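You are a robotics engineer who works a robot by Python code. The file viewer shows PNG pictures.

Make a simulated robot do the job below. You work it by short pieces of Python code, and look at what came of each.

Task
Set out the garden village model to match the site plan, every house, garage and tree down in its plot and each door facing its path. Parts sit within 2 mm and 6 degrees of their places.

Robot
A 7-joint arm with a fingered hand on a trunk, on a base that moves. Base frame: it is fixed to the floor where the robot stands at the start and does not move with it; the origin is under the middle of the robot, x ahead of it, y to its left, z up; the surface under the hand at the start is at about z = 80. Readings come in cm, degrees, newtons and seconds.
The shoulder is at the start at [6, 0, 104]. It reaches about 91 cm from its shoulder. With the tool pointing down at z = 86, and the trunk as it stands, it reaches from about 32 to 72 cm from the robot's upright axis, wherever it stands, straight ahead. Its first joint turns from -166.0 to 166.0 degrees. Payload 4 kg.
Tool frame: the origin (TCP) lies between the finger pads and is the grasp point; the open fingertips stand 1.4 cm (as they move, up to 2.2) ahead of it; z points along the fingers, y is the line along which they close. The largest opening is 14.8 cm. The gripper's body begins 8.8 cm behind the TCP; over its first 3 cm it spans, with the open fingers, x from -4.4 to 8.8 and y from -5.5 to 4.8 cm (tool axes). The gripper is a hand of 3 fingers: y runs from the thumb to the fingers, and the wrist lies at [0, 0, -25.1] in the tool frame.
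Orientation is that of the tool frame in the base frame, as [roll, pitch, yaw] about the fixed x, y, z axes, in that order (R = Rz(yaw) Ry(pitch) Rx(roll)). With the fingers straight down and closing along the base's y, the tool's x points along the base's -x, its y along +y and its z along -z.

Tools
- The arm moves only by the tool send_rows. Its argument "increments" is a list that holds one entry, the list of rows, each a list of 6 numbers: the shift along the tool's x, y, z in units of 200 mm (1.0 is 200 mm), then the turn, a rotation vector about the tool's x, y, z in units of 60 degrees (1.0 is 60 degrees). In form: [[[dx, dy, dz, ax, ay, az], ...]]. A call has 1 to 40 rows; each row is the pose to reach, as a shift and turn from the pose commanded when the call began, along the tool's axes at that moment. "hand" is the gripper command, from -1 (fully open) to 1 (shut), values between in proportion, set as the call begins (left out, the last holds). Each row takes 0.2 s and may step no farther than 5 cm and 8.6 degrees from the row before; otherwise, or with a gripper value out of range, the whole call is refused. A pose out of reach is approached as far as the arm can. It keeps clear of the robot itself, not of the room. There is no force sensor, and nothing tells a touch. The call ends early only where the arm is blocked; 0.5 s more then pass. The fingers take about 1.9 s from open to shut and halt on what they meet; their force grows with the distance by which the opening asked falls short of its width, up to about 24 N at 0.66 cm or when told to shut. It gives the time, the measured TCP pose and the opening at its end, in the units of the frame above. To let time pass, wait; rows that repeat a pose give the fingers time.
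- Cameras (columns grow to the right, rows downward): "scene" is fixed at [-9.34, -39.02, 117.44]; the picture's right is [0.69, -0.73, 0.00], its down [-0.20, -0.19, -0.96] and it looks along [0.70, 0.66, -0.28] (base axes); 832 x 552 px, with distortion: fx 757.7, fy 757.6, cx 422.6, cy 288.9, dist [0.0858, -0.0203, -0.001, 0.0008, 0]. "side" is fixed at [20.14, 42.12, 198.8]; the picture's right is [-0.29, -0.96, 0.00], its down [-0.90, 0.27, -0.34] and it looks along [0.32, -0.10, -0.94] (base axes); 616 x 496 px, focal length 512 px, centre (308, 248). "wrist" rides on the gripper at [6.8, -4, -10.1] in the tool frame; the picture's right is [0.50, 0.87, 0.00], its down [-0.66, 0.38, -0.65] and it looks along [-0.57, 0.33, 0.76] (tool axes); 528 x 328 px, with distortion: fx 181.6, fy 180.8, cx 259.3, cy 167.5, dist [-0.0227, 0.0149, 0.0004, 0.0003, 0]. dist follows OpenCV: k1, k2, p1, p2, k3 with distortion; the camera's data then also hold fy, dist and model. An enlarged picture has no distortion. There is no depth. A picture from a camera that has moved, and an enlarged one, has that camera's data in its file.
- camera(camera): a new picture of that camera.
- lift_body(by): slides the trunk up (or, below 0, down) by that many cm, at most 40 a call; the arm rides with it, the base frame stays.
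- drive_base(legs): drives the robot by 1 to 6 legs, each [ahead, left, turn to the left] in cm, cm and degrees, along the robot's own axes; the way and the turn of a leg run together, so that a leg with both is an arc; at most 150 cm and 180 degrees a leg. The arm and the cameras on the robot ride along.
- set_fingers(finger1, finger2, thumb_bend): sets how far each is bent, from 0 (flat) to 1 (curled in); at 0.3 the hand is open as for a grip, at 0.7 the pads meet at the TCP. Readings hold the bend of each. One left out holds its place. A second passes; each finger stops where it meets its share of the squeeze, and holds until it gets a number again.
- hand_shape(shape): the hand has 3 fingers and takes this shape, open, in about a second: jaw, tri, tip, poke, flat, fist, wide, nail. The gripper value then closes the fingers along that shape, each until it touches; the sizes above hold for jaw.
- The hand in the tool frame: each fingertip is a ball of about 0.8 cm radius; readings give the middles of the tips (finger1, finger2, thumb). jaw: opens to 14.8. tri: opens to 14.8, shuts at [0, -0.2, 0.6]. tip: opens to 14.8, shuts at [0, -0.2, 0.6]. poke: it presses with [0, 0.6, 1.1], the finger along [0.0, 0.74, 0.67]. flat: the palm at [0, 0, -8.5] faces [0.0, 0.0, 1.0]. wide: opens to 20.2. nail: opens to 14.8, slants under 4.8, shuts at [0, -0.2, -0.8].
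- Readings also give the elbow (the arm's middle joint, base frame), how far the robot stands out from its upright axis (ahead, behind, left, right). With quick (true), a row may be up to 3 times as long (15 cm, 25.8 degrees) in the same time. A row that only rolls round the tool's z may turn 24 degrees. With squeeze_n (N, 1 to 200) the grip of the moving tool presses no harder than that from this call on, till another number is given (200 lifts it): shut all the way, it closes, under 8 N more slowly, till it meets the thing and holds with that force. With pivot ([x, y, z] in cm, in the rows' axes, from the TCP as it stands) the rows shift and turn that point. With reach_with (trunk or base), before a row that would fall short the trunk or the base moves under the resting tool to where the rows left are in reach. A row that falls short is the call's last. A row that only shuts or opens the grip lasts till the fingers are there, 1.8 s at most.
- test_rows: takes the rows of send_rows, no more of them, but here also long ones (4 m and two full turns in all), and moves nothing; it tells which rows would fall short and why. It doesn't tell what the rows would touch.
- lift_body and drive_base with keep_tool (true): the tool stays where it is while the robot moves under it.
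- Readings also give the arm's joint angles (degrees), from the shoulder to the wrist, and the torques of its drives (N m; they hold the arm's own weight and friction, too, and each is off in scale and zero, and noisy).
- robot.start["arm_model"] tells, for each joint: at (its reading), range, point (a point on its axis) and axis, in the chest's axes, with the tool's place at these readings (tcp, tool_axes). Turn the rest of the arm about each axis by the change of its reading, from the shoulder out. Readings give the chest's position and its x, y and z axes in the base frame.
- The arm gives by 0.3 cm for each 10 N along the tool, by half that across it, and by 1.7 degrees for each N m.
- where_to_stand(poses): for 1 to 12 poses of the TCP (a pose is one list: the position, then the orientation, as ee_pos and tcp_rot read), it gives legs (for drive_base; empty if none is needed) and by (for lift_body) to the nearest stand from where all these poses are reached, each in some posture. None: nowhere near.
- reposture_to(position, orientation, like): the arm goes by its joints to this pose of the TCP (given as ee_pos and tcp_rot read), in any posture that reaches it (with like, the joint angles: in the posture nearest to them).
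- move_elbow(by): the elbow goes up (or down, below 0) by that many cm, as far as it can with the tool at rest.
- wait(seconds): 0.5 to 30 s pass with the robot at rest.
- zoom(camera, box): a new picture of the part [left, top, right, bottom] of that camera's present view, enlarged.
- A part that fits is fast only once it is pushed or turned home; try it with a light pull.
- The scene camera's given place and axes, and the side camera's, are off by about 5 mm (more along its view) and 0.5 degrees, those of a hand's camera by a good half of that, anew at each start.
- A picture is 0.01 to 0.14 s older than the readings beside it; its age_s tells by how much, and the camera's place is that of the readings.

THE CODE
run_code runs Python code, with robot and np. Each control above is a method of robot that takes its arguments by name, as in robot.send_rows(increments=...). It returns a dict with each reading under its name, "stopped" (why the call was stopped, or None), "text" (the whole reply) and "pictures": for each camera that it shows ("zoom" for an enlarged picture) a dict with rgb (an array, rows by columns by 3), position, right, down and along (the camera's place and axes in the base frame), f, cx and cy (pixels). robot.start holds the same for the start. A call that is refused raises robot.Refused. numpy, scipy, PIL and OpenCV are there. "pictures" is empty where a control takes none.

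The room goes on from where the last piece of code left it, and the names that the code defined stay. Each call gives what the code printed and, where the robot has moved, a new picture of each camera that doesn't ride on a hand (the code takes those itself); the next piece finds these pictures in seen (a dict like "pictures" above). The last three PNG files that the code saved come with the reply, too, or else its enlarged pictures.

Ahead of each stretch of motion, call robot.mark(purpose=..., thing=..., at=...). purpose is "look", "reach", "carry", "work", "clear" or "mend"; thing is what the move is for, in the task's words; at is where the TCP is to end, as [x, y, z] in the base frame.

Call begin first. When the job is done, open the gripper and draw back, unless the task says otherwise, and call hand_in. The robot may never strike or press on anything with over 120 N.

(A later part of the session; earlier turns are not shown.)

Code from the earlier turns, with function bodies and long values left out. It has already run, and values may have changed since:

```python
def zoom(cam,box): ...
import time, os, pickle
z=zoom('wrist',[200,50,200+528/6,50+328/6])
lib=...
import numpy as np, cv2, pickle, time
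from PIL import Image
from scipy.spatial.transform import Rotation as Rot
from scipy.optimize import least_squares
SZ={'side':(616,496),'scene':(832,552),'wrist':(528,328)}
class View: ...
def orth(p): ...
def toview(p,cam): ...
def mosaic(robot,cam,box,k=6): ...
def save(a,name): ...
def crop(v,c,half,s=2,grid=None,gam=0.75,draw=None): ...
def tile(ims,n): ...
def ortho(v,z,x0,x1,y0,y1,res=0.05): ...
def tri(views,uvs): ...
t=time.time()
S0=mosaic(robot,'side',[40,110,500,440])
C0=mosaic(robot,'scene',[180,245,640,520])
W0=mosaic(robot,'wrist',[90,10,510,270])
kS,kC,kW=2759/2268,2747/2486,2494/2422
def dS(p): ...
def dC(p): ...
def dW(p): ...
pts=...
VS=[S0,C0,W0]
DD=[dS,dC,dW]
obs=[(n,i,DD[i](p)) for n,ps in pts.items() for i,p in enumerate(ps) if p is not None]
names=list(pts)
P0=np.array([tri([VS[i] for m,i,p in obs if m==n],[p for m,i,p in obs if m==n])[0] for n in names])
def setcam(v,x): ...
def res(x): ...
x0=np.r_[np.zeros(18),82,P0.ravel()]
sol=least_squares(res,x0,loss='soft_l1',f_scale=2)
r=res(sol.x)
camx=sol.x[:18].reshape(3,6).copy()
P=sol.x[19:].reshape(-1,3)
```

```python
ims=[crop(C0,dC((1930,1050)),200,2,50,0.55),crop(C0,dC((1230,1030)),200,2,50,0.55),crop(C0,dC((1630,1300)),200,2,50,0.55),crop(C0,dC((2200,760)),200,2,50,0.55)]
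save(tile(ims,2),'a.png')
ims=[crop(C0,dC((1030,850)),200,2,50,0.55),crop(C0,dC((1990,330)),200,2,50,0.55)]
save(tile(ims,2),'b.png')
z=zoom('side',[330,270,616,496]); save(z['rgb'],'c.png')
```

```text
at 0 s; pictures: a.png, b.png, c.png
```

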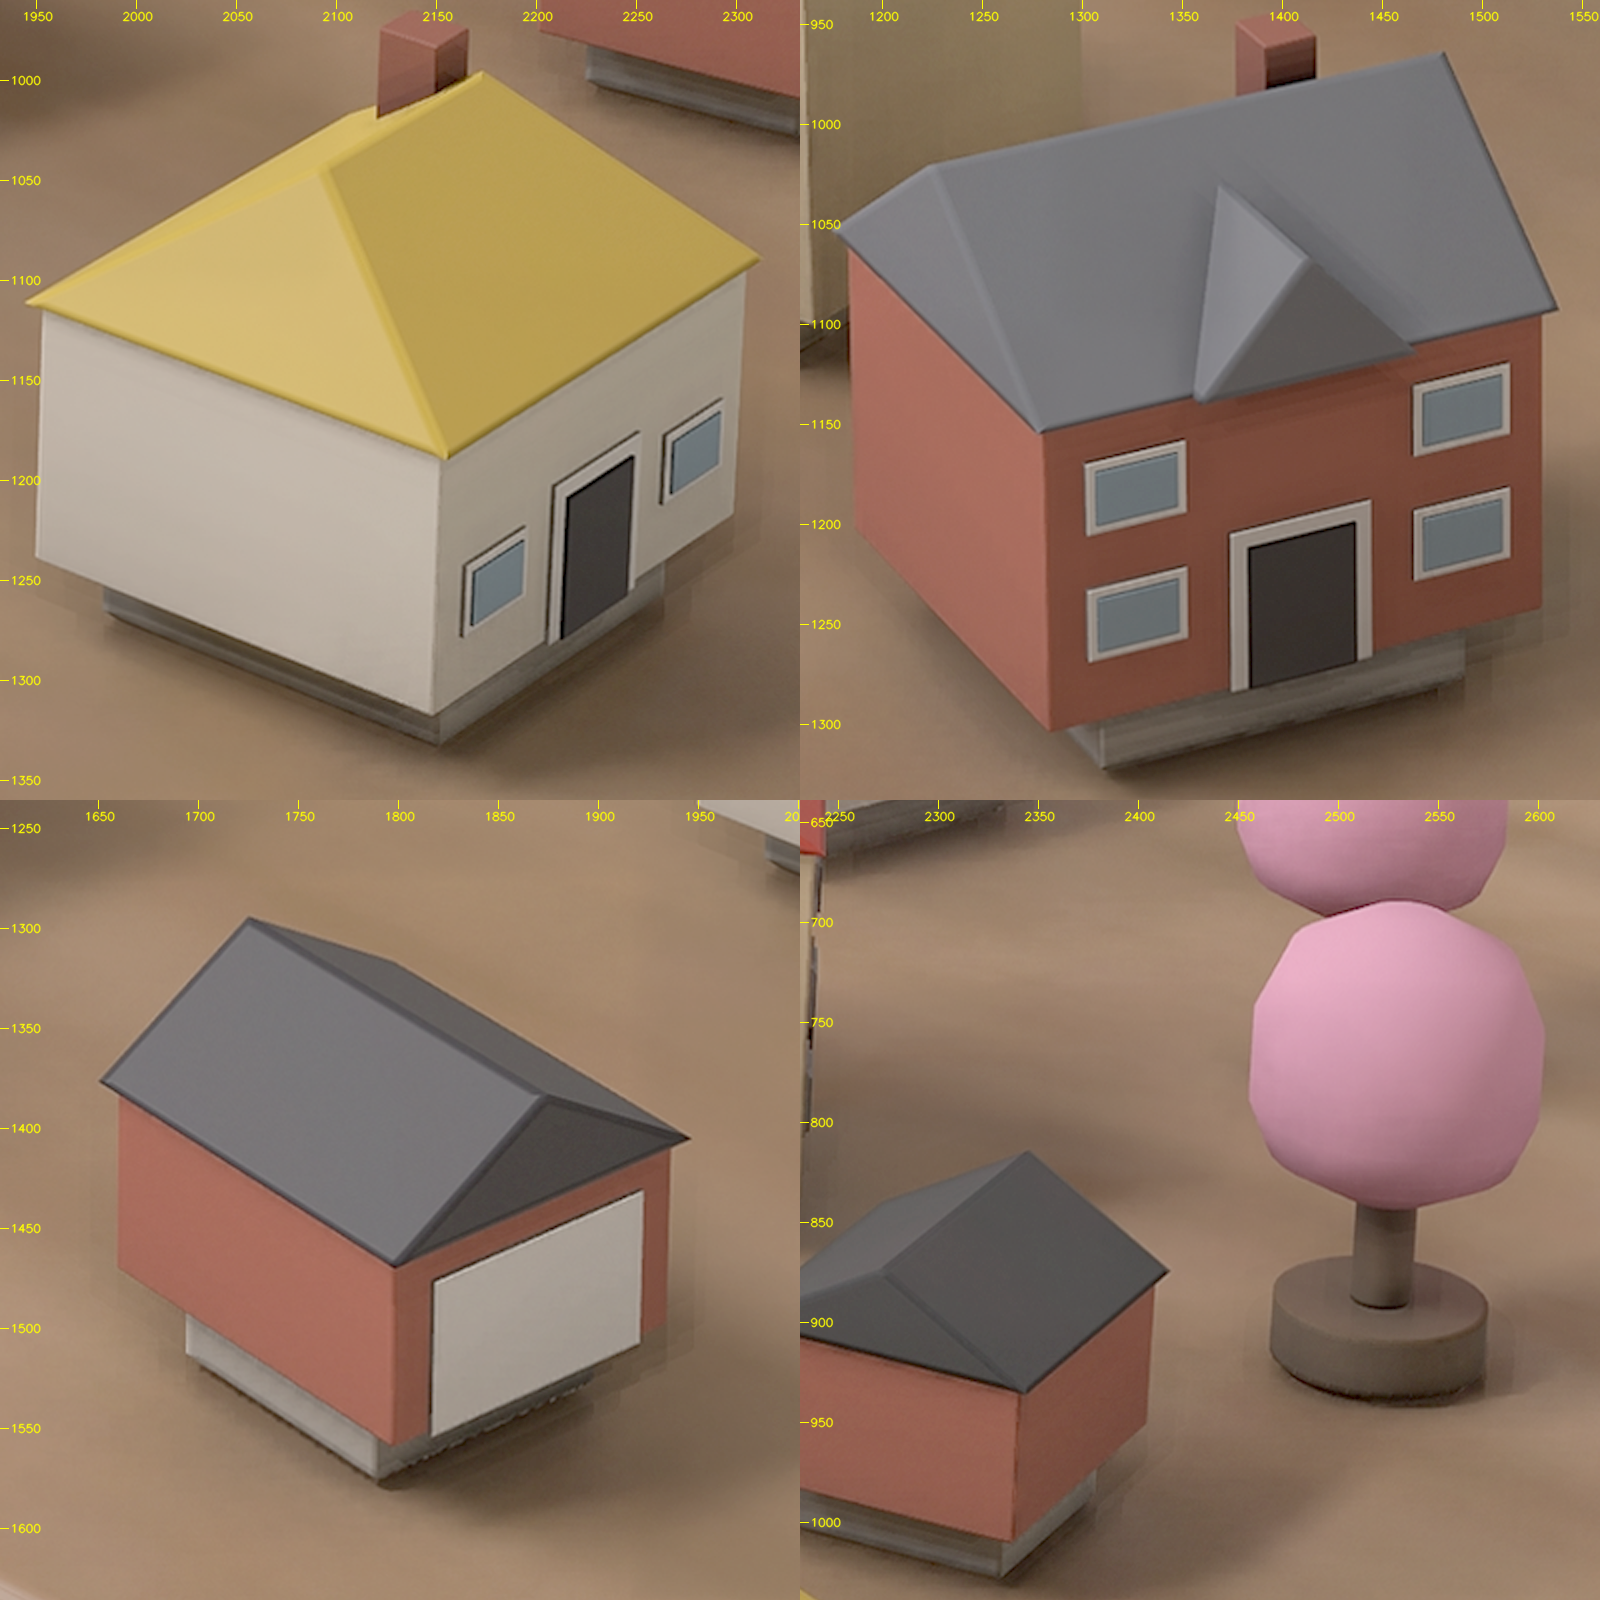

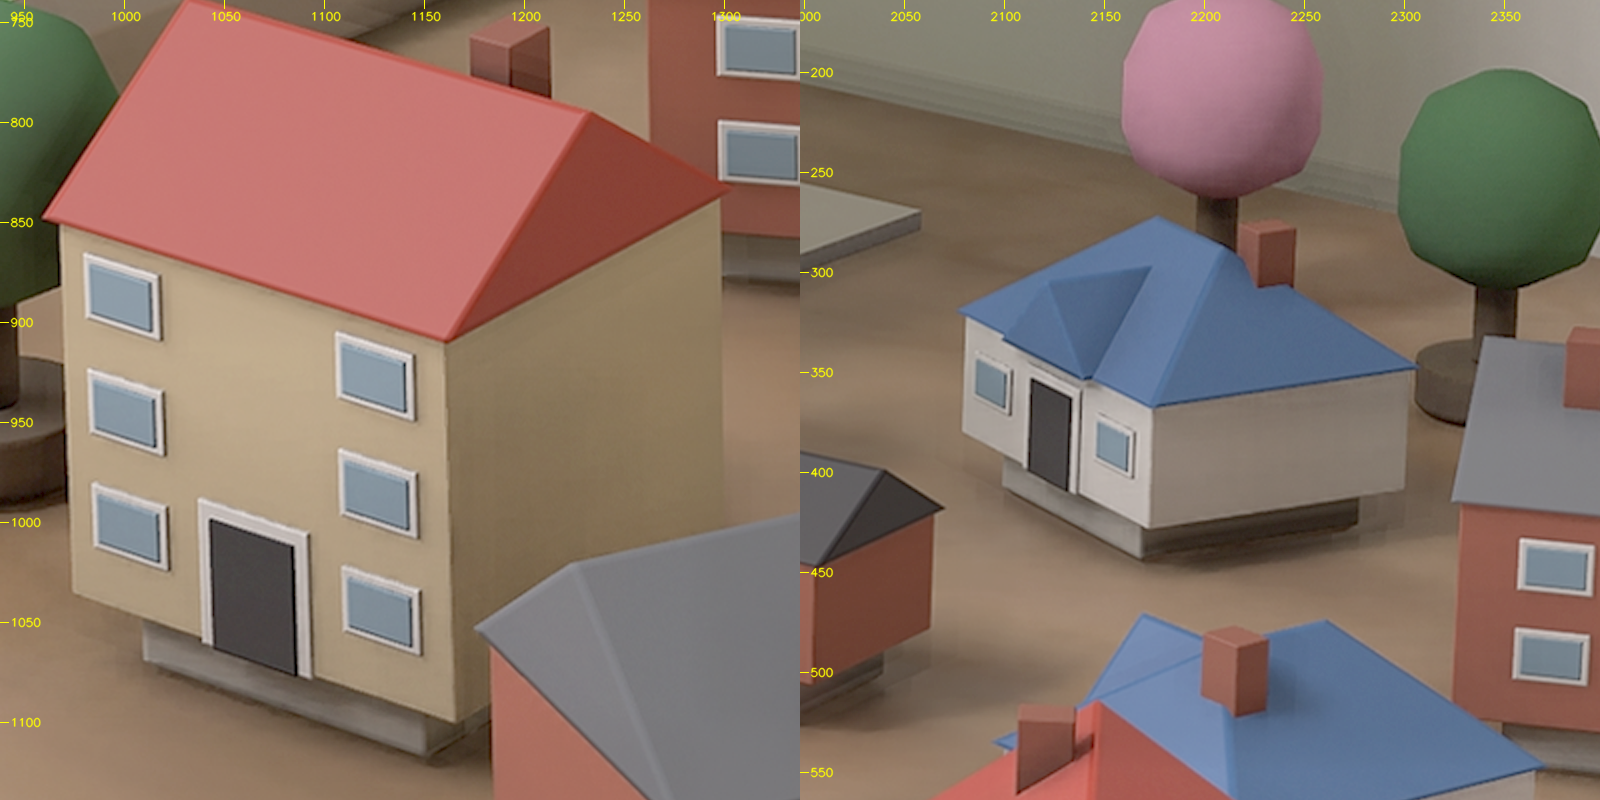

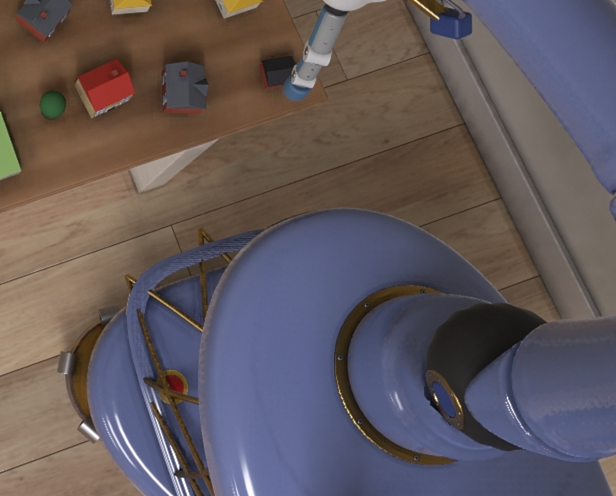

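```python
lib2 = r'''
from scipy.spatial import ConvexHull
from scipy.ndimage import map_coordinates
def Rz(a): 
    a=np.radians(a); return np.array([[np.cos(a),-np.sin(a),0],[np.sin(a),np.cos(a),0],[0,0,1]])
def T4(p,R):
    T=np.eye(4); T[:3,:3]=R; T[:3,3]=p; return T
def ap(T,P): return np.asarray(P,float)@T[:3,:3].T+T[:3,3]
def rect(a,b,z): return np.array([[a,b,z],[-a,b,z],[-a,-b,z],[a,-b,z]],float)
def boxp(a,b,z0,z1,c=(0,0)): return np.r_[rect(a,b,z0),rect(a,b,z1)]+[c[0],c[1],0]
# part frame: origin under the plinth's middle, x out of the door
def house_edges(t,d,plinth=True):
    ex,ey,wx,wy,he,hr,rl,p,hp=[d[k] for k in ('ex','ey','wx','wy','he','hr','rl','p','hp')]
    E=rect(ex,ey,he); Wt=rect(wx,wy,he-.05); Wb=rect(wx,wy,hp); Pt=rect(p,p,hp); Pb=rect(p,p,0.12)
    if t=='G': Rg=np.array([[rl,0,hr],[-rl,0,hr]]); hip=[0,1,1,0]
    else: Rg=np.array([[0,rl,hr],[0,-rl,hr]]); hip=[0,0,1,1]
    e=[]
    for i in range(4):
        j=(i+1)%4
        e+=[(E[i],E[j]),(E[i],Rg[hip[i]]),(Wt[i],Wb[i]),(Wb[i],Wb[j])]
        if plinth: e.append((Pt[i],Pb[i]))
    e.append((Rg[0],Rg[1]))
    return np.array(e)
def house_pieces(t,d):
    ex,ey,wx,wy,he,hr,rl,p,hp=[d[k] for k in ('ex','ey','wx','wy','he','hr','rl','p','hp')]
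    Rg=np.array([[rl,0,hr],[-rl,0,hr]]) if t=='G' else np.array([[0,rl,hr],[0,-rl,hr]])
    ps=[np.r_[rect(ex,ey,he),Rg],boxp(wx,wy,hp,he),boxp(p,p,0,hp)]
    if t!='G': ps.append(boxp(.36,.36,he+.2,hr+.45,(-.62,1.15)))
    if t in 'VB': ps.append(np.array([[ex+.2,1.05,he-.05],[ex+.2,-1.05,he-.05],[ex+.2,0,he+1.15],[0,0,he+1.15],[0,1.05,he],[0,-1.05,he]]))
    return ps
_s=np.array([[np.cos(a)*np.cos(b),np.sin(a)*np.cos(b),np.sin(b)] for a in np.arange(10)*np.pi/5 for b in (-1.1,-.55,0,.55,1.1)]+[[0,0,1],[0,0,-1]])
def circ(r,z,n=24): 
    a=np.arange(n)*2*np.pi/n; return np.stack([r*np.cos(a),r*np.sin(a),np.full(n,z)],1)
def tree_pieces(d):
    return [_s*[d['r'],d['r'],d['rz']]+[0,0,d['hc']],np.r_[circ(d['p'],0,10),circ(d['p'],d['hp'],10)],np.r_[circ(d['rt'],0,6),circ(d['rt'],d['hc'],6)]]
def pieces(t,d): return tree_pieces(d) if t=='T' else house_pieces(t,d)
def hulls(ps): return [ConvexHull(p).equations for p in ps]
def occluded(P,cam,H,eps=0.03):
    D=cam-P; occ=np.zeros(len(P),bool)
    for eq in H:
        a=P@eq[:,:3].T+eq[:,3]+eps; b=D@eq[:,:3].T
        with np.errstate(all='ignore'): t=-a/b
        lo=np.where(b<0,t,0).max(1).clip(0); hi=np.where(b>0,t,1).min(1).clip(None,1)
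        occ|=(lo<hi)&~((b==0)&(a>0)).any(1)
    return occ
def prep(v):
    if getattr(v,'g',None) is None: v.g=cv2.GaussianBlur((255*(v.rgb/np.float32(255))**0.8).astype(np.float32),(0,0),0.8)
def findedge(v,uv,tn,R,thr=1.5):
    """uv: N x 2 points, tn: unit tangents; gives offset along the normal, normal, strength"""
    prep(v); n=np.stack([-tn[:,1],tn[:,0]],1); s=np.arange(-R-1,R+1.01,0.5); prof=0
    for k in (-2,-1,0,1,2):
        q=(uv[:,None]+s[None,:,None]*n[:,None]+k*tn[:,None]).astype(np.float32)
        prof=prof+cv2.remap(v.g,q[...,0],q[...,1],cv2.INTER_LINEAR)/5
    g=np.linalg.norm(prof[:,2:]-prof[:,:-2],axis=2); ss=s[1:-1]
    gw=g*np.exp(-.5*(ss/(R*0.9))**2); gw[:,1:-1]*=(g[:,1:-1]>=g[:,2:])&(g[:,1:-1]>=g[:,:-2]); gw[:,[0,-1]]=0
    i=gw.argmax(1).clip(1,len(ss)-2); a=np.arange(len(uv))
    g0,g1,g2=g[a,i-1],g[a,i],g[a,i+1]
    off=ss[i]+0.5*np.clip((g0-g2)/(2*(g0-2*g1+g2)-1e-9),-1,1)
    H,W=v.rgb.shape[:2]
    ok=(g1>thr)&(gw.max(1)>0)&(uv[:,0]>R+4)&(uv[:,1]>R+4)&(uv[:,0]<W-R-5)&(uv[:,1]<H-R-5)
    m=getattr(v,'mask',None)
    if m is not None: ok&=~m[np.clip(uv[:,1].astype(int),0,H-1),np.clip(uv[:,0].astype(int),0,W-1)]
    ok&=v.rgb[np.clip(uv[:,1].astype(int),0,H-1),np.clip(uv[:,0].astype(int),0,W-1)].max(1)>0
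    return off,n,g1,ok
def sample(v,E,H,R,step=5,margin=3,thr=1.5):
    """E: M x 2 x 3 world edges; gives edge index, fraction, found point, normal"""
    front=(((E-v.pos)@v.R[:,2])>1).all(1)
    A,B=v.proj(E[:,0]),v.proj(E[:,1]); L=np.linalg.norm(B-A,axis=1); ii=[];ff=[]
    Hh,Ww=v.rgb.shape[:2]
    vis=front&(np.maximum(A,B)>0).all(1)&(np.minimum(A,B)<[Ww,Hh]).all(1)
    for i in np.where(vis)[0]:
        m=margin if margin*2+1<L[i] else L[i]/2
        if L[i]<3: continue
        k=min(60,max(1,int((L[i]-2*m)/step))); f=(np.arange(k)+.5)/k*(1-2*m/L[i])+m/L[i]; ii+=[i]*k; ff+=list(f)
    ii=np.array(ii,int); ff=np.array(ff)
    if len(ii)==0: return ii,ff,np.zeros((0,2)),np.zeros((0,2))
    P=E[ii,0]+(E[ii,1]-E[ii,0])*ff[:,None]
    k=~occluded(P,v.pos,H); ii,ff,P=ii[k],ff[k],P[k]
    if len(ii)==0: return ii,ff,np.zeros((0,2)),np.zeros((0,2))
    uv=v.proj(P); tn=(B-A)[ii]/L[ii,None]
    off,n,g,ok=findedge(v,uv,tn,R,thr)
    return ii[ok],ff[ok],(uv+off[:,None]*n)[ok],n[ok]
def eres(v,E,s):
    ii,ff,q,n=s
    return ((v.proj(E[ii,0]+(E[ii,1]-E[ii,0])*ff[:,None])-q)*n).sum(1)
def tree_edges(d,camloc):
    """outline of a tree seen from camloc (in its own frame)"""
    S=np.array([d['r'],d['r'],d['rz']]); c=(camloc-[0,0,d['hc']])/S; L=np.linalg.norm(c); u=c/L
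    a=np.cross(u,[0.01,0.02,1.]); a/=np.linalg.norm(a); b=np.cross(u,a); th=np.arange(25)*np.pi/12
    C=(u/L+np.sqrt(1-1/L**2)*1.005*(np.cos(th)[:,None]*a+np.sin(th)[:,None]*b))*S+[0,0,d['hc']]
    e=[(C[i],C[i+1]) for i in range(24)]
    K=circ(d['p']*1.004,d['hp']); e+=[(K[i],K[(i+1)%24]) for i in range(24)]
    h=np.array([-camloc[1],camloc[0],0]); h/=np.linalg.norm(h)
    for s in (1,-1):
        e+=[(s*h*d['p']+[0,0,.12],s*h*d['p']+[0,0,d['hp']]),(s*h*d['rt']+[0,0,d['hp']],s*h*d['rt']+[0,0,d['hc']-d['rz']*.9])]
    return np.array(e)
def edges(t,d,T,v):
    if t=='T': return ap(T,tree_edges(d,ap(np.linalg.inv(T),v.pos)))
    return ap(T,house_edges(t,d))
def drawE(v,E,H,col=(0,255,255)):
    out=[]
    f=np.linspace(0,1,9)
    for a,b in E:
        P=a+(b-a)*f[:,None]
        if ((P-v.pos)@v.R[:,2]).min()<1: continue
        o=occluded(P,v.pos,H); uv=v.proj(P)
        for i in range(8):
            if not(o[i] or o[i+1]): out.append((uv[i:i+2],col))
    return out
'''
open('lib2.py','w').write(lib2); exec(lib2)
zt=80.15
DIM={'Y':dict(ex=2.08,ey=2.35,wx=1.98,wy=2.25,he=3.04,hr=4.6,rl=1.2,p=1.6,hp=.75),
'V':dict(ex=2.08,ey=2.35,wx=1.98,wy=2.25,he=3.42,hr=5.2,rl=2.35,p=1.6,hp=.75),
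'R':dict(ex=2.08,ey=2.35,wx=1.98,wy=2.25,he=4.42,hr=6.0,rl=2.35,p=1.6,hp=.75),
'B':dict(ex=2.08,ey=2.35,wx=1.98,wy=2.25,he=2.3,hr=3.7,rl=1.0,p=1.6,hp=.75),
'G':dict(ex=1.75,ey=1.4,wx=1.65,wy=1.3,he=2.2,hr=3.2,rl=1.75,p=1.0,hp=.75),
'T':dict(r=1.35,rz=1.42,hc=3.22,p=1.0,hp=.7,rt=.3)}
def tr(S=None,C=None,W=None):
    vs=[];uv=[]
    for v,d,p in ((S0,dS,S),(C0,dC,C),(W0,dW,W)):
        if p is not None: vs.append(v); uv.append(d(p))
    P,e=tri(vs,uv); return P,np.round(e,2)
print('Y ridge',tr(C=(1896,945),W=(785,518)),tr(C=(1966,902),S=(1972,717)))
print('V ridge',tr(C=(1108,923),W=(1229,410)),tr(C=(1340,873),W=(1105,512)))
print('R ridge',tr(C=(1114,719),W=(1263,642)),tr(C=(934,667),W=(1381,686)))
print('B ridge',tr(C=(1969,247),S=(1211,200)),'B eave',tr(C=(1882,290),S=(1182,248)),tr(C=(1967,332),S=(1274,252)),tr(C=(2087,314),S=(1278,181)))
print('G',tr(C=(1494,1246),W=(959,202)),tr(C=(1626,1329),W=(863,111)),tr(C=(1761,1272),W=(806,209)),tr(C=(1562,1171),W=(927,250)))
```

```text
Y ridge (array([46.32,  0.51, 84.62]), array([0.02, 0.02])) (array([48.27,  0.56, 84.71]), array([0.16, 0.16]))
V ridge (array([36.44, 10.83, 85.09]), array([0.04, 0.04])) (array([40.85,  9.28, 85.09]), array([0.01, 0.01]))
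R ridge (array([41.55, 16.14, 85.98]), array([0., 0.])) (array([40.77, 20.71, 86.05]), array([0.03, 0.03]))
B ridge (array([86.27, 27.34, 83.85]), array([0.07, 0.07])) B eave (array([84.83, 29.38, 82.42]), array([0.1, 0.1])) (array([83.05, 24.96, 82.53]), array([0.01, 0.01])) (array([87.03, 23.56, 82.47]), array([0.04, 0.04]))
G (array([36.27,  1.33, 82.37]), array([0., 0.])) (array([35.76, -1.99, 82.4 ]), array([0.01, 0.01])) (array([38.65, -2.46, 82.39]), array([0., 0.])) (array([37.65,  1.04, 83.32]), array([0.01, 0.01]))
at 0 s; pictures: none, as the robot has not moved
```

```python
DIM['Y'].update(hr=4.48,rl=1.1); DIM['V'].update(hr=4.94); DIM['R'].update(hr=5.86); DIM['B'].update(hr=3.7,rl=1.1); DIM['G'].update(ex=1.68,ey=1.47,wx=1.58,wy=1.37,he=2.24,hr=3.17,rl=1.68)
zb=81.95
corn=P[[names.index(n) for n in ('bNR','bFR','bFL','bNL')]]
bc=corn.mean(0); byaw=np.degrees(np.arctan2(*(corn[1]+corn[2]-corn[0]-corn[3])[[1,0]]))
sk={'Ra':((213,986),-90),'Va':((505,895),90),'Ya':((694,857),180),'Ga':((842,800),180),'Vb':((994,763),180),'Ba':((1234,739),90),'Yb':((1297,927),90),
'Yc':((263,1319),0),'Gb':((425,1277),0),'Bb':((578,1216),0),'Vc':((769,1154),0),'Gc':((929,1113),0),'Rb':((1081,1053),0),
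'oa':((168,861),0),'ca':((566,740),0),'ob':((874,650),0),'oc':((1150,585),0),'cb':((371,1453),0),'od':((711,1340),0),'cc':((1265,1137),0)}
DOOR={k:v[1] for k,v in sk.items()}
G={'zt':80.15,'bx':bc[0],'by':bc[1],'bz':zb,'byaw':byaw,'bL':17.85,'bW':29.83,'sH':1.72,'sG':1.12,'sT':1.05}
for k,(p,_) in sk.items():
    q=Rz(-byaw)@(S0.onz(dS(p),zb)-bc); G[k+'.x'],G[k+'.y']=q[:2]
eav={'B1':([(1188,177),(1278,181),(1274,252),(1182,248)],(1228,270)),'B2':([(1446,332),(1528,329),(1536,411),(1452,415)],(1400,375)),
'V1':([(1366,211),(1436,159),(1485,209),(1417,262)],(1380,165)),'V2':([(1469,795),(1531,728),(1597,778),(1535,846)],(1480,740)),'V3':([(1807,909),(1895,910),(1902,1014),(1811,1013)],(1950,960)),
'Y1':([(1456,529),(1534,555),(1502,637),(1422,610)],(1560,610)),'Y2':([(1678,695),(1763,688),(1777,781),(1691,787)],(1820,730)),'Y3':([(1912,711),(1992,684),(2031,771),(1951,798)],(2060,710)),
'R1':([(1586,508),(1635,449),(1712,504),(1663,563)],(1700,440)),'R2':([(1607,944),(1697,904),(1739,981),(1649,1021)],(1720,1050)),
'G1':([(1246,350),(1311,333),(1327,375),(1265,397)],(1200,390)),'G2':([(1772,543),(1824,528),(1858,580),(1808,600)],(1770,490))}
for n,(cs,fr) in eav.items():
    z=80.15+DIM[n[0]]['he']; Q=S0.onz(dS(cs),z); c=Q.mean(0); f=S0.onz(dS(fr),z)-c
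    a=np.angle(sum(np.exp(4j*np.arctan2(*(Q[(i+1)%4]-Q[i])[[1,0]])) for i in range(4)))/4
    a=max([a+k*np.pi/2 for k in range(4)],key=lambda a:np.cos(a)*f[0]+np.sin(a)*f[1])
    G[n+'.x'],G[n+'.y'],G[n+'.a']=c[0],c[1],np.degrees(a)
G['G3.x'],G['G3.y'],G['G3.a']=37.46,-.56,-99
trees={'c1':((1099,106),(1998,189)),'o1':((1203,97),(2126,229)),'o2':((1135,317),(1707,263)),'o3':((1391,465),(1722,434)),'c2':((1678,362),(2278,570)),'c3':((1798,449),(2289,693)),'o4':((1550,1007),(839,737))}
for n,(s,c) in trees.items():
    q=tr(S=s,C=c)[0]; G[n+'.x'],G[n+'.y']=q[:2]
PARTS=list(eav)+['G3']+list(trees)
def ty(n): return 'T' if n[0] in 'oc' else n[0]
for t,d in DIM.items():
    for k,v in d.items(): G[t+':'+k]=v
for i,c in enumerate('SCW'):
    for j in range(6): G['cam%s%d'%(c,j)]=camx[i,j]
def dims(G,t): 
    d={k:G[t+':'+k] for k in DIM[t]}
    if t in 'VRB': d['p']=G['Y:p']
    if t in 'VRBG': d['hp']=G['Y:hp']
    return d
def partT(G,n): return T4([G[n+'.x'],G[n+'.y'],G['zt']],Rz(G.get(n+'.a',0)))
def boardT(G): return T4([G['bx'],G['by'],G['bz']],Rz(G['byaw']))
def board_local(G,skip=()):
    K=rect(G['bL'],G['bW'],0); e=[(K[i],K[(i+1)%4]) for i in range(4)]
    e=[(a+(b-a)*k/6,a+(b-a)*(k+1)/6) for a,b in e for k in range(6)]
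    for k in sk:
        if k in skip: continue
        c=np.array([G[k+'.x'],G[k+'.y'],0])
        if ty(k)=='T': K=circ(G['sT']*1.01,0,16)+c
        else: s=G['sG'] if k[0]=='G' else G['sH']; K=rect(s,s,0)+c
        e+=[(K[i],K[(i+1)%len(K)]) for i in range(len(K))]
    return np.array(e)
def allE(G,v): return np.concatenate([ap(boardT(G),board_local(G))]+[edges(ty(n),dims(G,ty(n)),partT(G,n),v) for n in PARTS])
def allH(G): return hulls([ap(partT(G,n),p) for n in PARTS for p in pieces(ty(n),dims(G,ty(n)))]+[ap(boardT(G),boxp(G['bL'],G['bW'],-1.8,0))])
def polymask(v,polys,d):
    m=np.zeros(v.rgb.shape[:2],np.uint8)
    for p in polys: cv2.fillPoly(m,[d(p).astype(np.int32)],1)
    v.mask=cv2.dilate(m,np.ones((15,15)))>0
polymask(S0,[[(2078,980),(2105,900),(2200,780),(2268,780),(2268,1000),(2100,1002)]],dS)
polymask(C0,[[(0,110),(100,220),(165,450),(130,680),(0,900)]],dC)
polymask(W0,[[(1600,480),(1700,360),(1920,460),(2060,760),(2025,1512),(1500,1512),(1565,1310),(1660,950),(1700,870),(1660,620)],[(935,1180),(990,1143),(1055,1180),(1075,1512),(925,1512)]],dW)
def gn(G,keys,fun,it=3,c=1.0,nprior=0,verbose=False):
    G=dict(G)
    for _ in range(it):
        r=fun(G); J=np.zeros((len(r),len(keys)))
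        for j,k in enumerate(keys):
            G[k]+=1e-3; J[:,j]=(fun(G)-r)/1e-3; G[k]-=1e-3
        dx=np.zeros(len(keys))
        for _ in range(6):
            rr=r+J@dx; w=1/(1+(rr/c)**2)
            if nprior: w[-nprior:]=1
            A=J.T@(J*w[:,None])+np.eye(len(keys))*1e-2
            dx=-np.linalg.solve(A,J.T@(w*r))
        for j,k in enumerate(keys): G[k]+=dx[j]
    return G,A
keys=list(G)
def setcams(G):
    for v,c in zip(VS,'SCW'): setcam(v,np.array([G['cam%s%d'%(c,j)] for j in range(6)]))
t=time.time()
for R in (9,6,4,3):
    setcams(G); H=allH(G); smp=[sample(v,allE(G,v),H,R,step=7) for v in VS]
    def fun(G):
        setcams(G); r=[eres(v,allE(G,v),s) for v,s in zip(VS,smp)]
        pr=[G['cam%s%d'%(c,j)]/s[j//3]*3 for c,s in zip('SCW',[(.5,.4),(.5,.4),(.25,.25)]) for j in range(6)]
        return np.r_[np.concatenate(r),pr]
    G,A=gn(G,keys,fun,1,c=R/4,nprior=18); r=fun(G); print(R,len(r),np.median(abs(r)),time.time()-t)
print({k:round(v,3) for k,v in G.items() if '.' not in k})
```

```text
9 8388 0.3125340320647284 5.993311166763306
6 8585 0.25072892437571787 9.70703935623169
4 8518 0.20267312641317753 13.273476600646973
3 8475 0.18507358662102003 17.539091110229492
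{'zt': np.float64(80.209), 'bx': np.float64(52.925), 'by': np.float64(59.738), 'bz': np.float64(81.902), 'byaw': np.float64(1.203), 'bL': np.float64(18.053), 'bW': np.float64(29.889), 'sH': np.float64(1.735), 'sG': np.float64(1.136), 'sT': np.float64(1.087), 'Y:ex': np.float64(2.086), 'Y:ey': np.float64(2.396), 'Y:wx': np.float64(1.98), 'Y:wy': np.float64(2.281), 'Y:he': np.float64(2.921), 'Y:hr': np.float64(4.421), 'Y:rl': np.float64(1.138), 'Y:p': np.float64(1.693), 'Y:hp': np.float64(0.541), 'V:ex': np.float64(2.065), 'V:ey': np.float64(2.389), 'V:wx': np.float64(1.982), 'V:wy': np.float64(2.276), 'V:he': np.float64(3.324), 'V:hr': np.float64(4.805), 'V:rl': np.float64(2.366), 'V:p': np.float64(1.6), 'V:hp': np.float64(0.75), 'R:ex': np.float64(2.089), 'R:ey': np.float64(2.385), 'R:wx': np.float64(1.984), 'R:wy': np.float64(2.28), 'R:he': np.float64(4.302), 'R:hr': np.float64(5.803), 'R:rl': np.float64(2.363), 'R:p': np.float64(1.6), 'R:hp': np.float64(0.75), 'B:ex': np.float64(2.094), 'B:ey': np.float64(2.391), 'B:wx': np.float64(1.981), 'B:wy': np.float64(2.283), 'B:he': np.float64(2.218), 'B:hr': np.float64(3.714), 'B:rl': np.float64(0.787), 'B:p': np.float64(1.6), 'B:hp': np.float64(0.75), 'G:ex': np.float64(1.685), 'G:ey': np.float64(1.492), 'G:wx': np.float64(1.587), 'G:wy': np.float64(1.378), 'G:he': np.float64(2.116), 'G:hr': np.float64(3.025), 'G:rl': np.float64(1.654), 'G:p': np.float64(1.095), 'G:hp': np.float64(0.75), 'T:r': np.float64(1.435), 'T:rz': np.float64(1.583), 'T:hc': np.float64(3.062), 'T:p': np.float64(1.052), 'T:hp': np.float64(0.517), 'T:rt': np.float64(0.294), 'camS0': np.float64(-0.114), 'camS1': np.float64(-0.224), 'camS2': np.float64(-0.38), 'camS3': np.float64(-0.046), 'camS4': np.float64(-0.131), 'camS5': np.float64(-0.359), 'camC0': np.float64(-0.561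), 'camC1': np.float64(-0.376), 'camC2': np.float64(0.427), 'camC3': np.float64(0.069), 'camC4': np.float64(0.335), 'camC5': np.float64(0.616), 'camW0': np.float64(0.169), 'camW1': np.float64(0.15), 'camW2': np.float64(-0.012), 'camW3': np.float64(-0.233), 'camW4': np.float64(0.092), 'camW5': np.float64(-0.107)}
at 0 s; pictures: none, as the robot has not moved
```

```python
setcams(G); H=allH(G)
def ov(v,G,H,gam=.6):
    im=(255*(v.rgb/255.)**gam).astype(np.uint8)
    for p,c in drawE(v,allE(G,v),H): cv2.polylines(im,[np.round(p*16).astype(np.int32)],False,c,1,cv2.LINE_AA,4)
    return im
save(ov(C0,G,H)[100:1620,820:2700],'a.png')
save(ov(S0,G,H)[50:1450,1200:2700],'b.png')
for n in PARTS: print(n,np.round([G[n+'.x'],G[n+'.y'],G.get(n+'.a',0)],2))
for k in sk: print(k,np.round([G[k+'.x'],G[k+'.y']],2),ap(boardT(G),[G[k+'.x'],G[k+'.y'],0]),DOOR[k])
```

```text
B1 [ 86.22  26.46 158.  ]
B2 [73.46 16.33 76.87]
V1 [82.82 16.9  24.09]
V2 [51.38 21.67 32.33]
V3 [ 38.82  10.14 250.87]
Y1 [ 62.35  20.73 232.14]
Y2 [ 51.19  11.8  257.87]
Y3 [ 47.6    0.56 271.95]
R1 [ 63.26  11.65 304.29]
R2 [ 41.28  18.35 188.07]
G1 [76.87 26.21 94.76]
G2 [58.5   4.29  9.73]
G3 [ 37.6   -0.56 -98.66]
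c1 [93.96 31.32  0.  ]
o1 [92.87 25.96  0.  ]
o2 [81.43 32.89  0.  ]
o3 [69.59 22.9   0.  ]
c2 [70.73  7.25  0.  ]
c3 [64.43  3.14  0.  ]
o4 [41.23 24.2   0.  ]
Ra [ 8.58 23.9 ] [61.   83.82 81.9 ] -90
Va [8.58 9.96] [61.29 69.88 81.9 ] 90
Ya [7.59 1.  ] [60.49 60.9  81.9 ] 180
Ga [ 8.09 -6.47] [61.15 53.44 81.9 ] 180
Vb [  7.58 -13.95] [60.8  45.95 81.9 ] 180
Ba [  5.09 -25.4 ] [58.55 34.45 81.9 ] 90
Yb [ -4.87 -25.4 ] [48.59 34.24 81.9 ] 90
Yc [-7.36 24.4 ] [45.06 83.98 81.9 ] 0
Gb [-7.85 17.13] [44.72 76.7  81.9 ] 0
Bb [-7.35  9.96] [45.37 69.54 81.9 ] 0
Vc [-7.35  1.  ] [45.55 60.58 81.9 ] 0
Gc [-7.85 -6.47] [45.22 53.1  81.9 ] 0
Rb [ -7.35 -13.95] [45.87 45.64 81.9 ] 0
oa [15.25 24.9 ] [67.65 84.95 81.9 ] 0
ca [15.25  5.49] [68.06 65.54 81.9 ] 0
ob [15.06 -9.95] [68.19 50.11 81.9 ] 0
oc [ 14.06 -23.9 ] [67.48 36.14 81.9 ] 0
cb [-14.63  20.92] [37.86 80.34 81.9 ] 0
od [-14.62   5.48] [38.19 64.91 81.9 ] 0
cc [-13.82 -20.91] [39.54 38.54 81.9 ] 0
at 0 s; pictures: a.png, b.png
```

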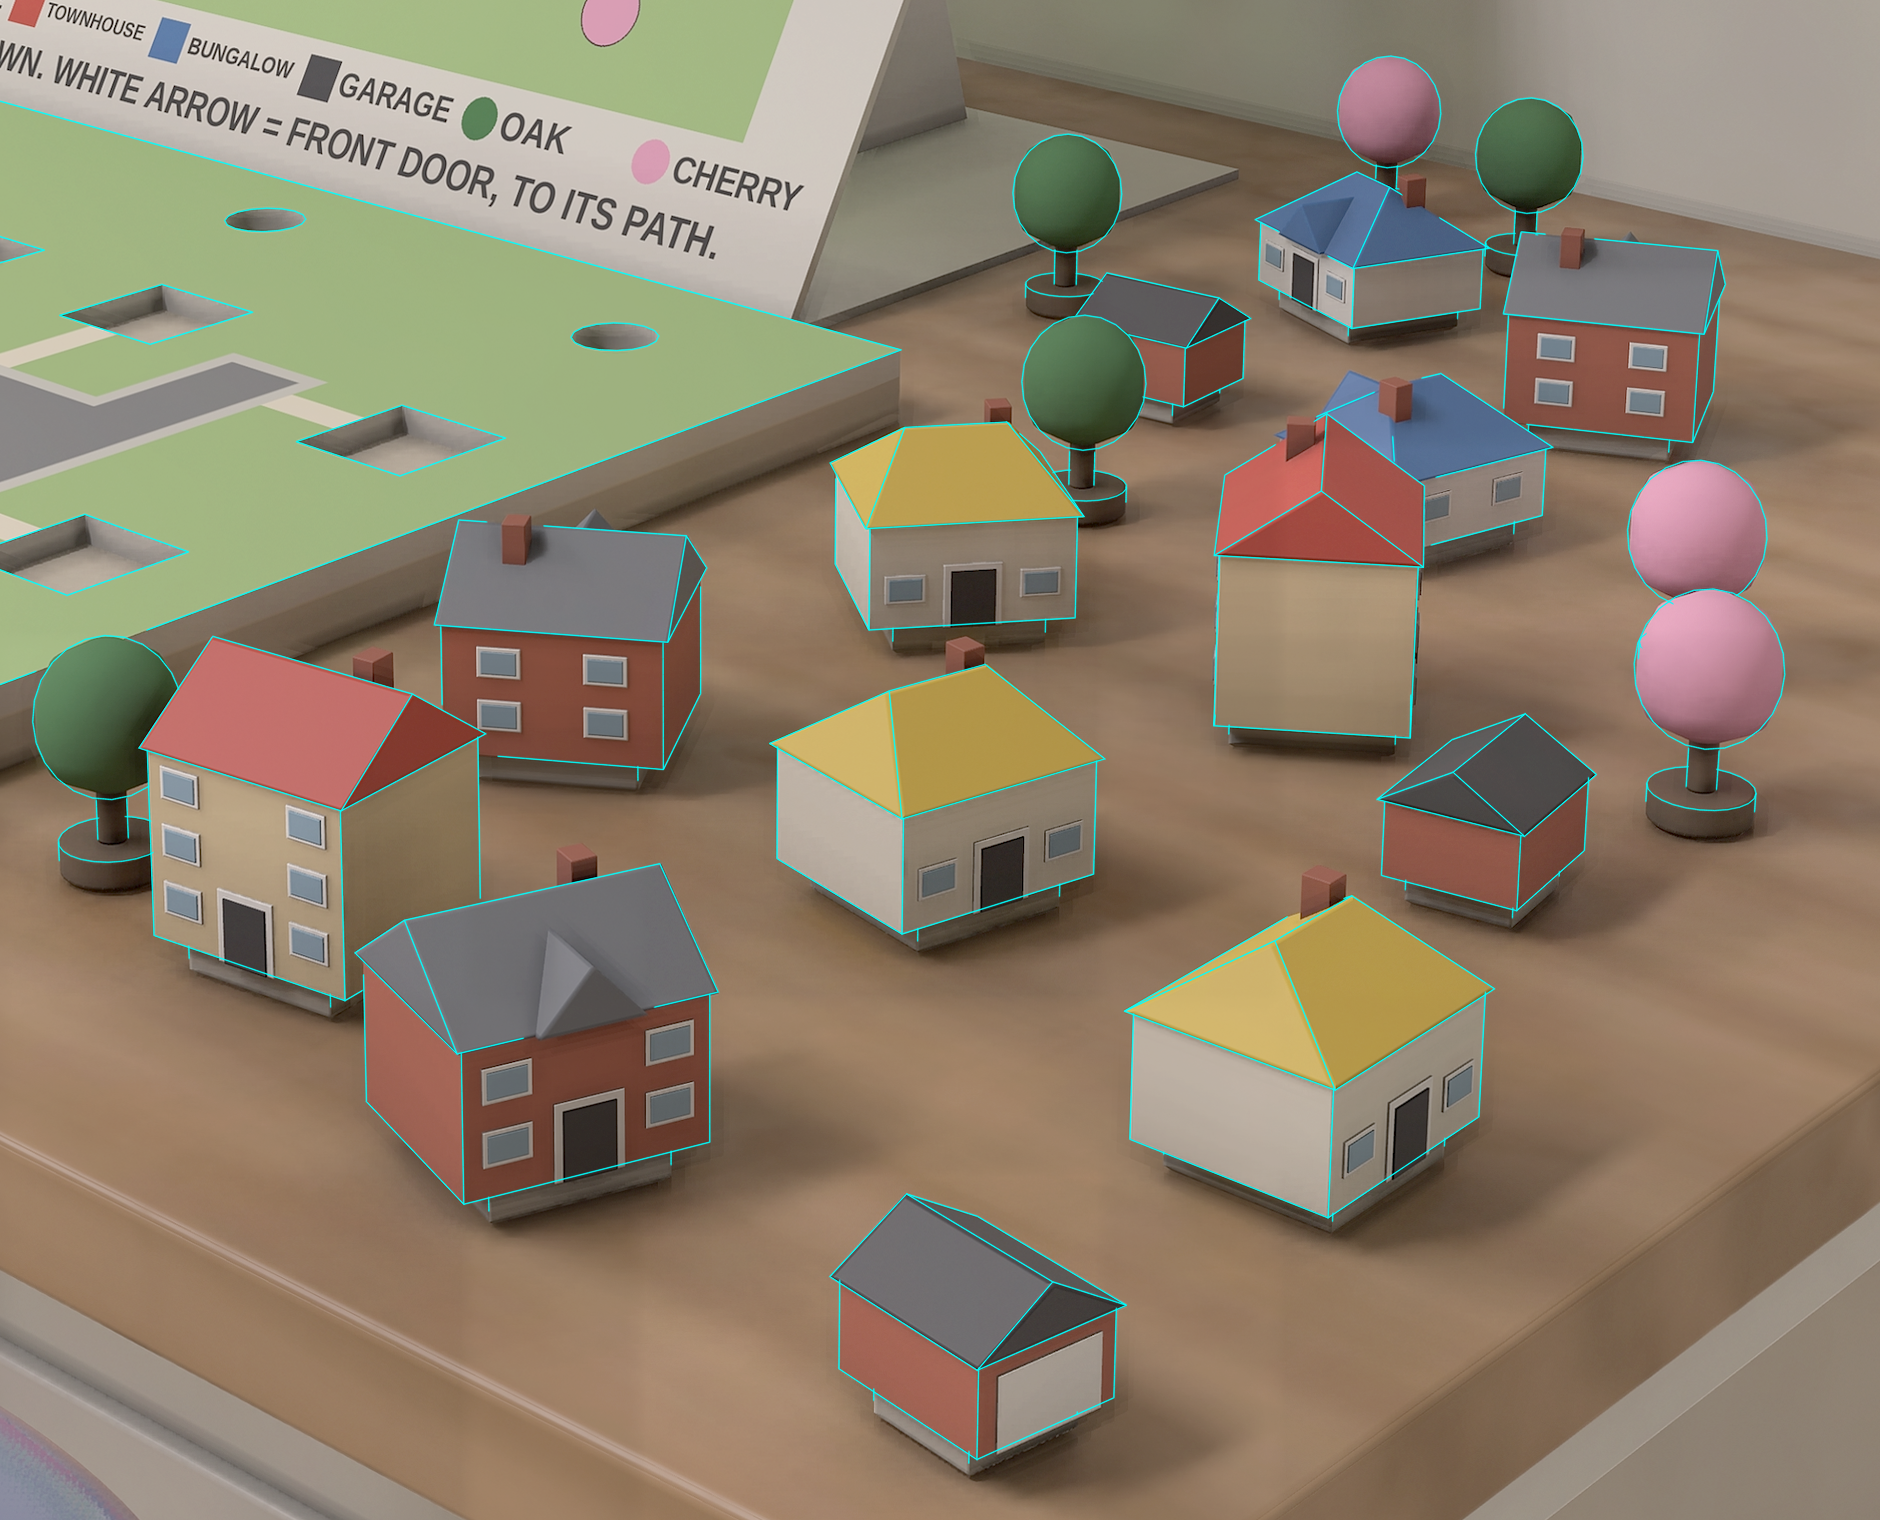

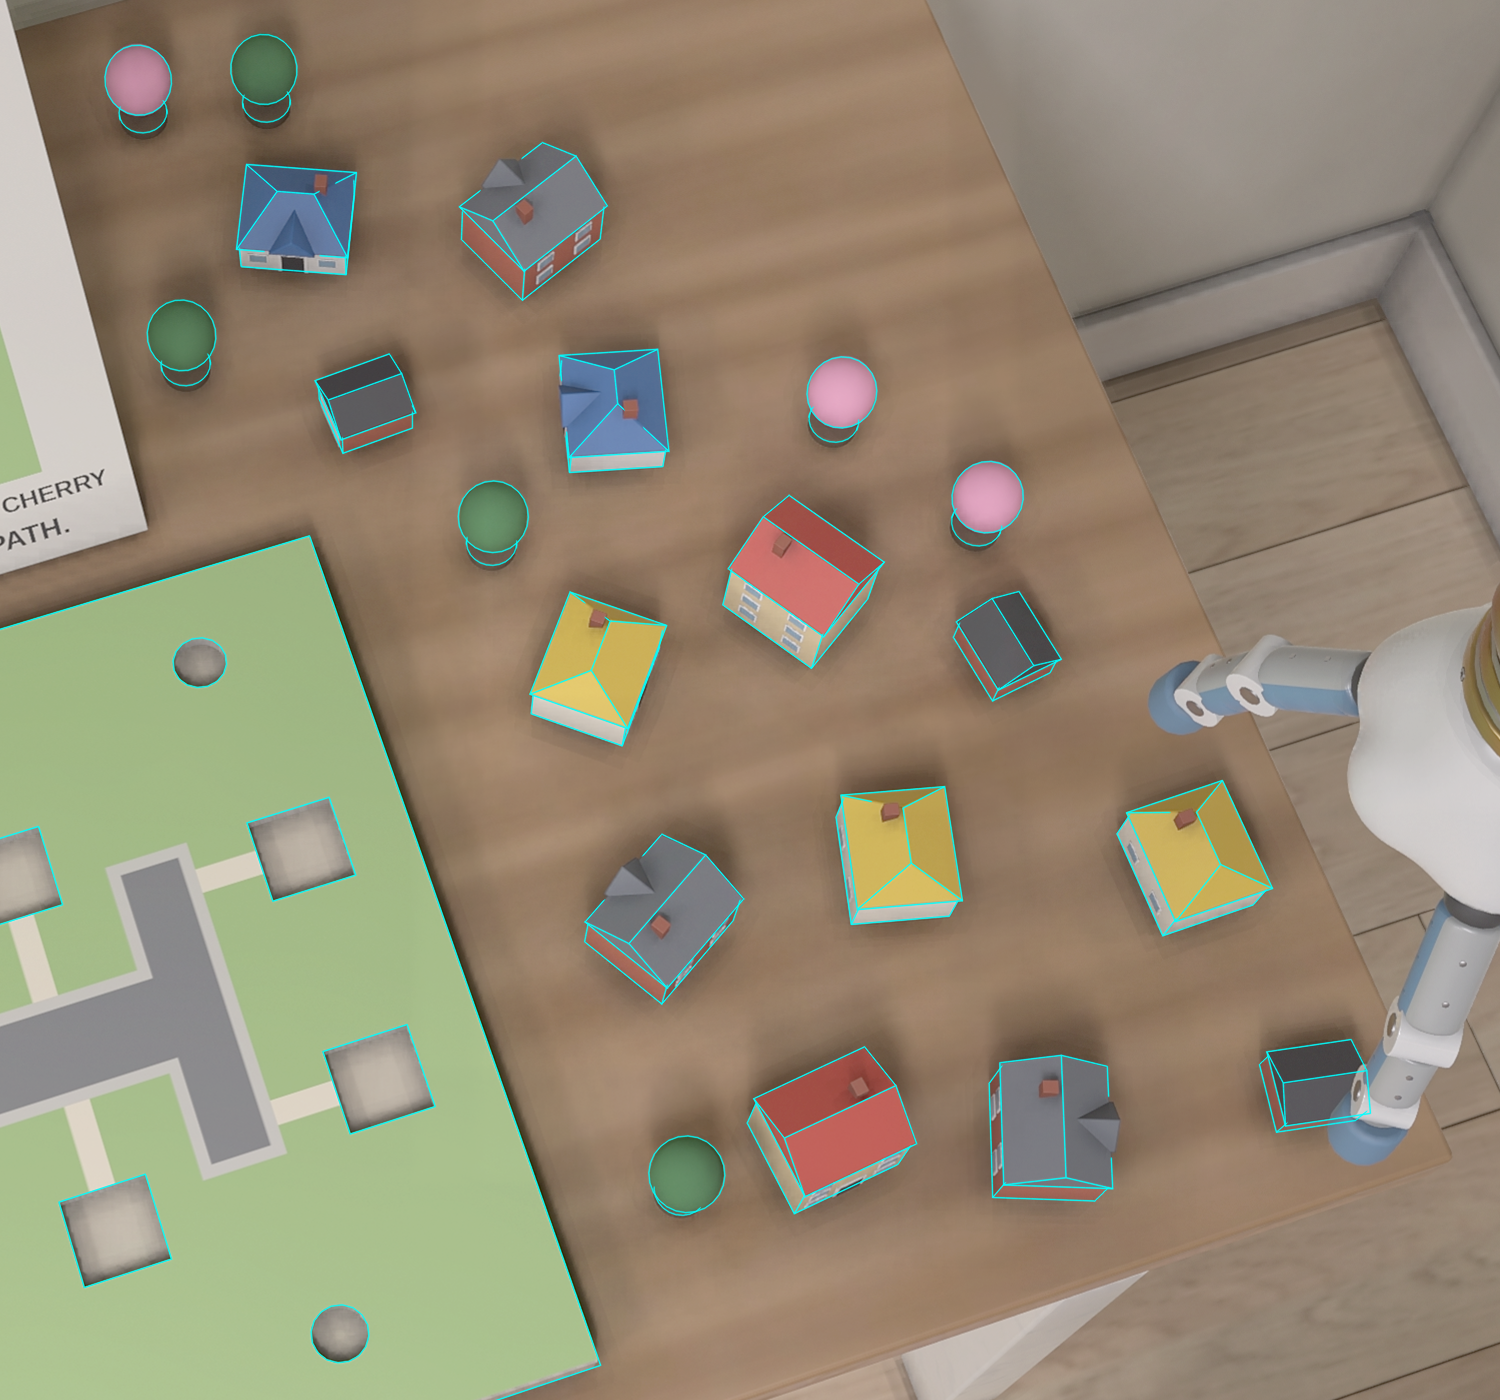

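```python
Ch=mosaic(robot,'scene',[335,0,565,215])
Sh=mosaic(robot,'side',[425,175,565,320])
setcam(Ch,np.array([G['camC%d'%j] for j in range(6)])); setcam(Sh,np.array([G['camS%d'%j] for j in range(6)]))
def rpy(a): return Rot.from_euler('xyz',a,degrees=True).as_matrix()
def Tof(r): return T4(r['ee_pos'],rpy(r['tcp_rot']))
T0=Tof(robot.start); tips=ap(T0,robot.start['fingertips']); print(tips)
for v,n,s in ((Ch,'a.png',1),(Sh,'b.png',1.5)):
    dr=[]
    for p in tips:
        c=v.proj(p); r=v.f*0.8/((p-v.pos)@v.R[:,2]); a=np.linspace(0,2*np.pi,40)
        dr+=[(c,(0,255,255)),(c+r*np.stack([np.cos(a),np.sin(a)],1),(0,255,255))]
    h,w=v.rgb.shape[:2]; save(crop(v,(w/2,h/2),(w/2,h/2),s,100,.6,dr),n)
```

```text
[[ 32.25   8.   108.16]
 [ 46.49   7.96 108.08]
 [ 39.35  -4.2  108.04]]
at 0 s; pictures: a.png, b.png
```

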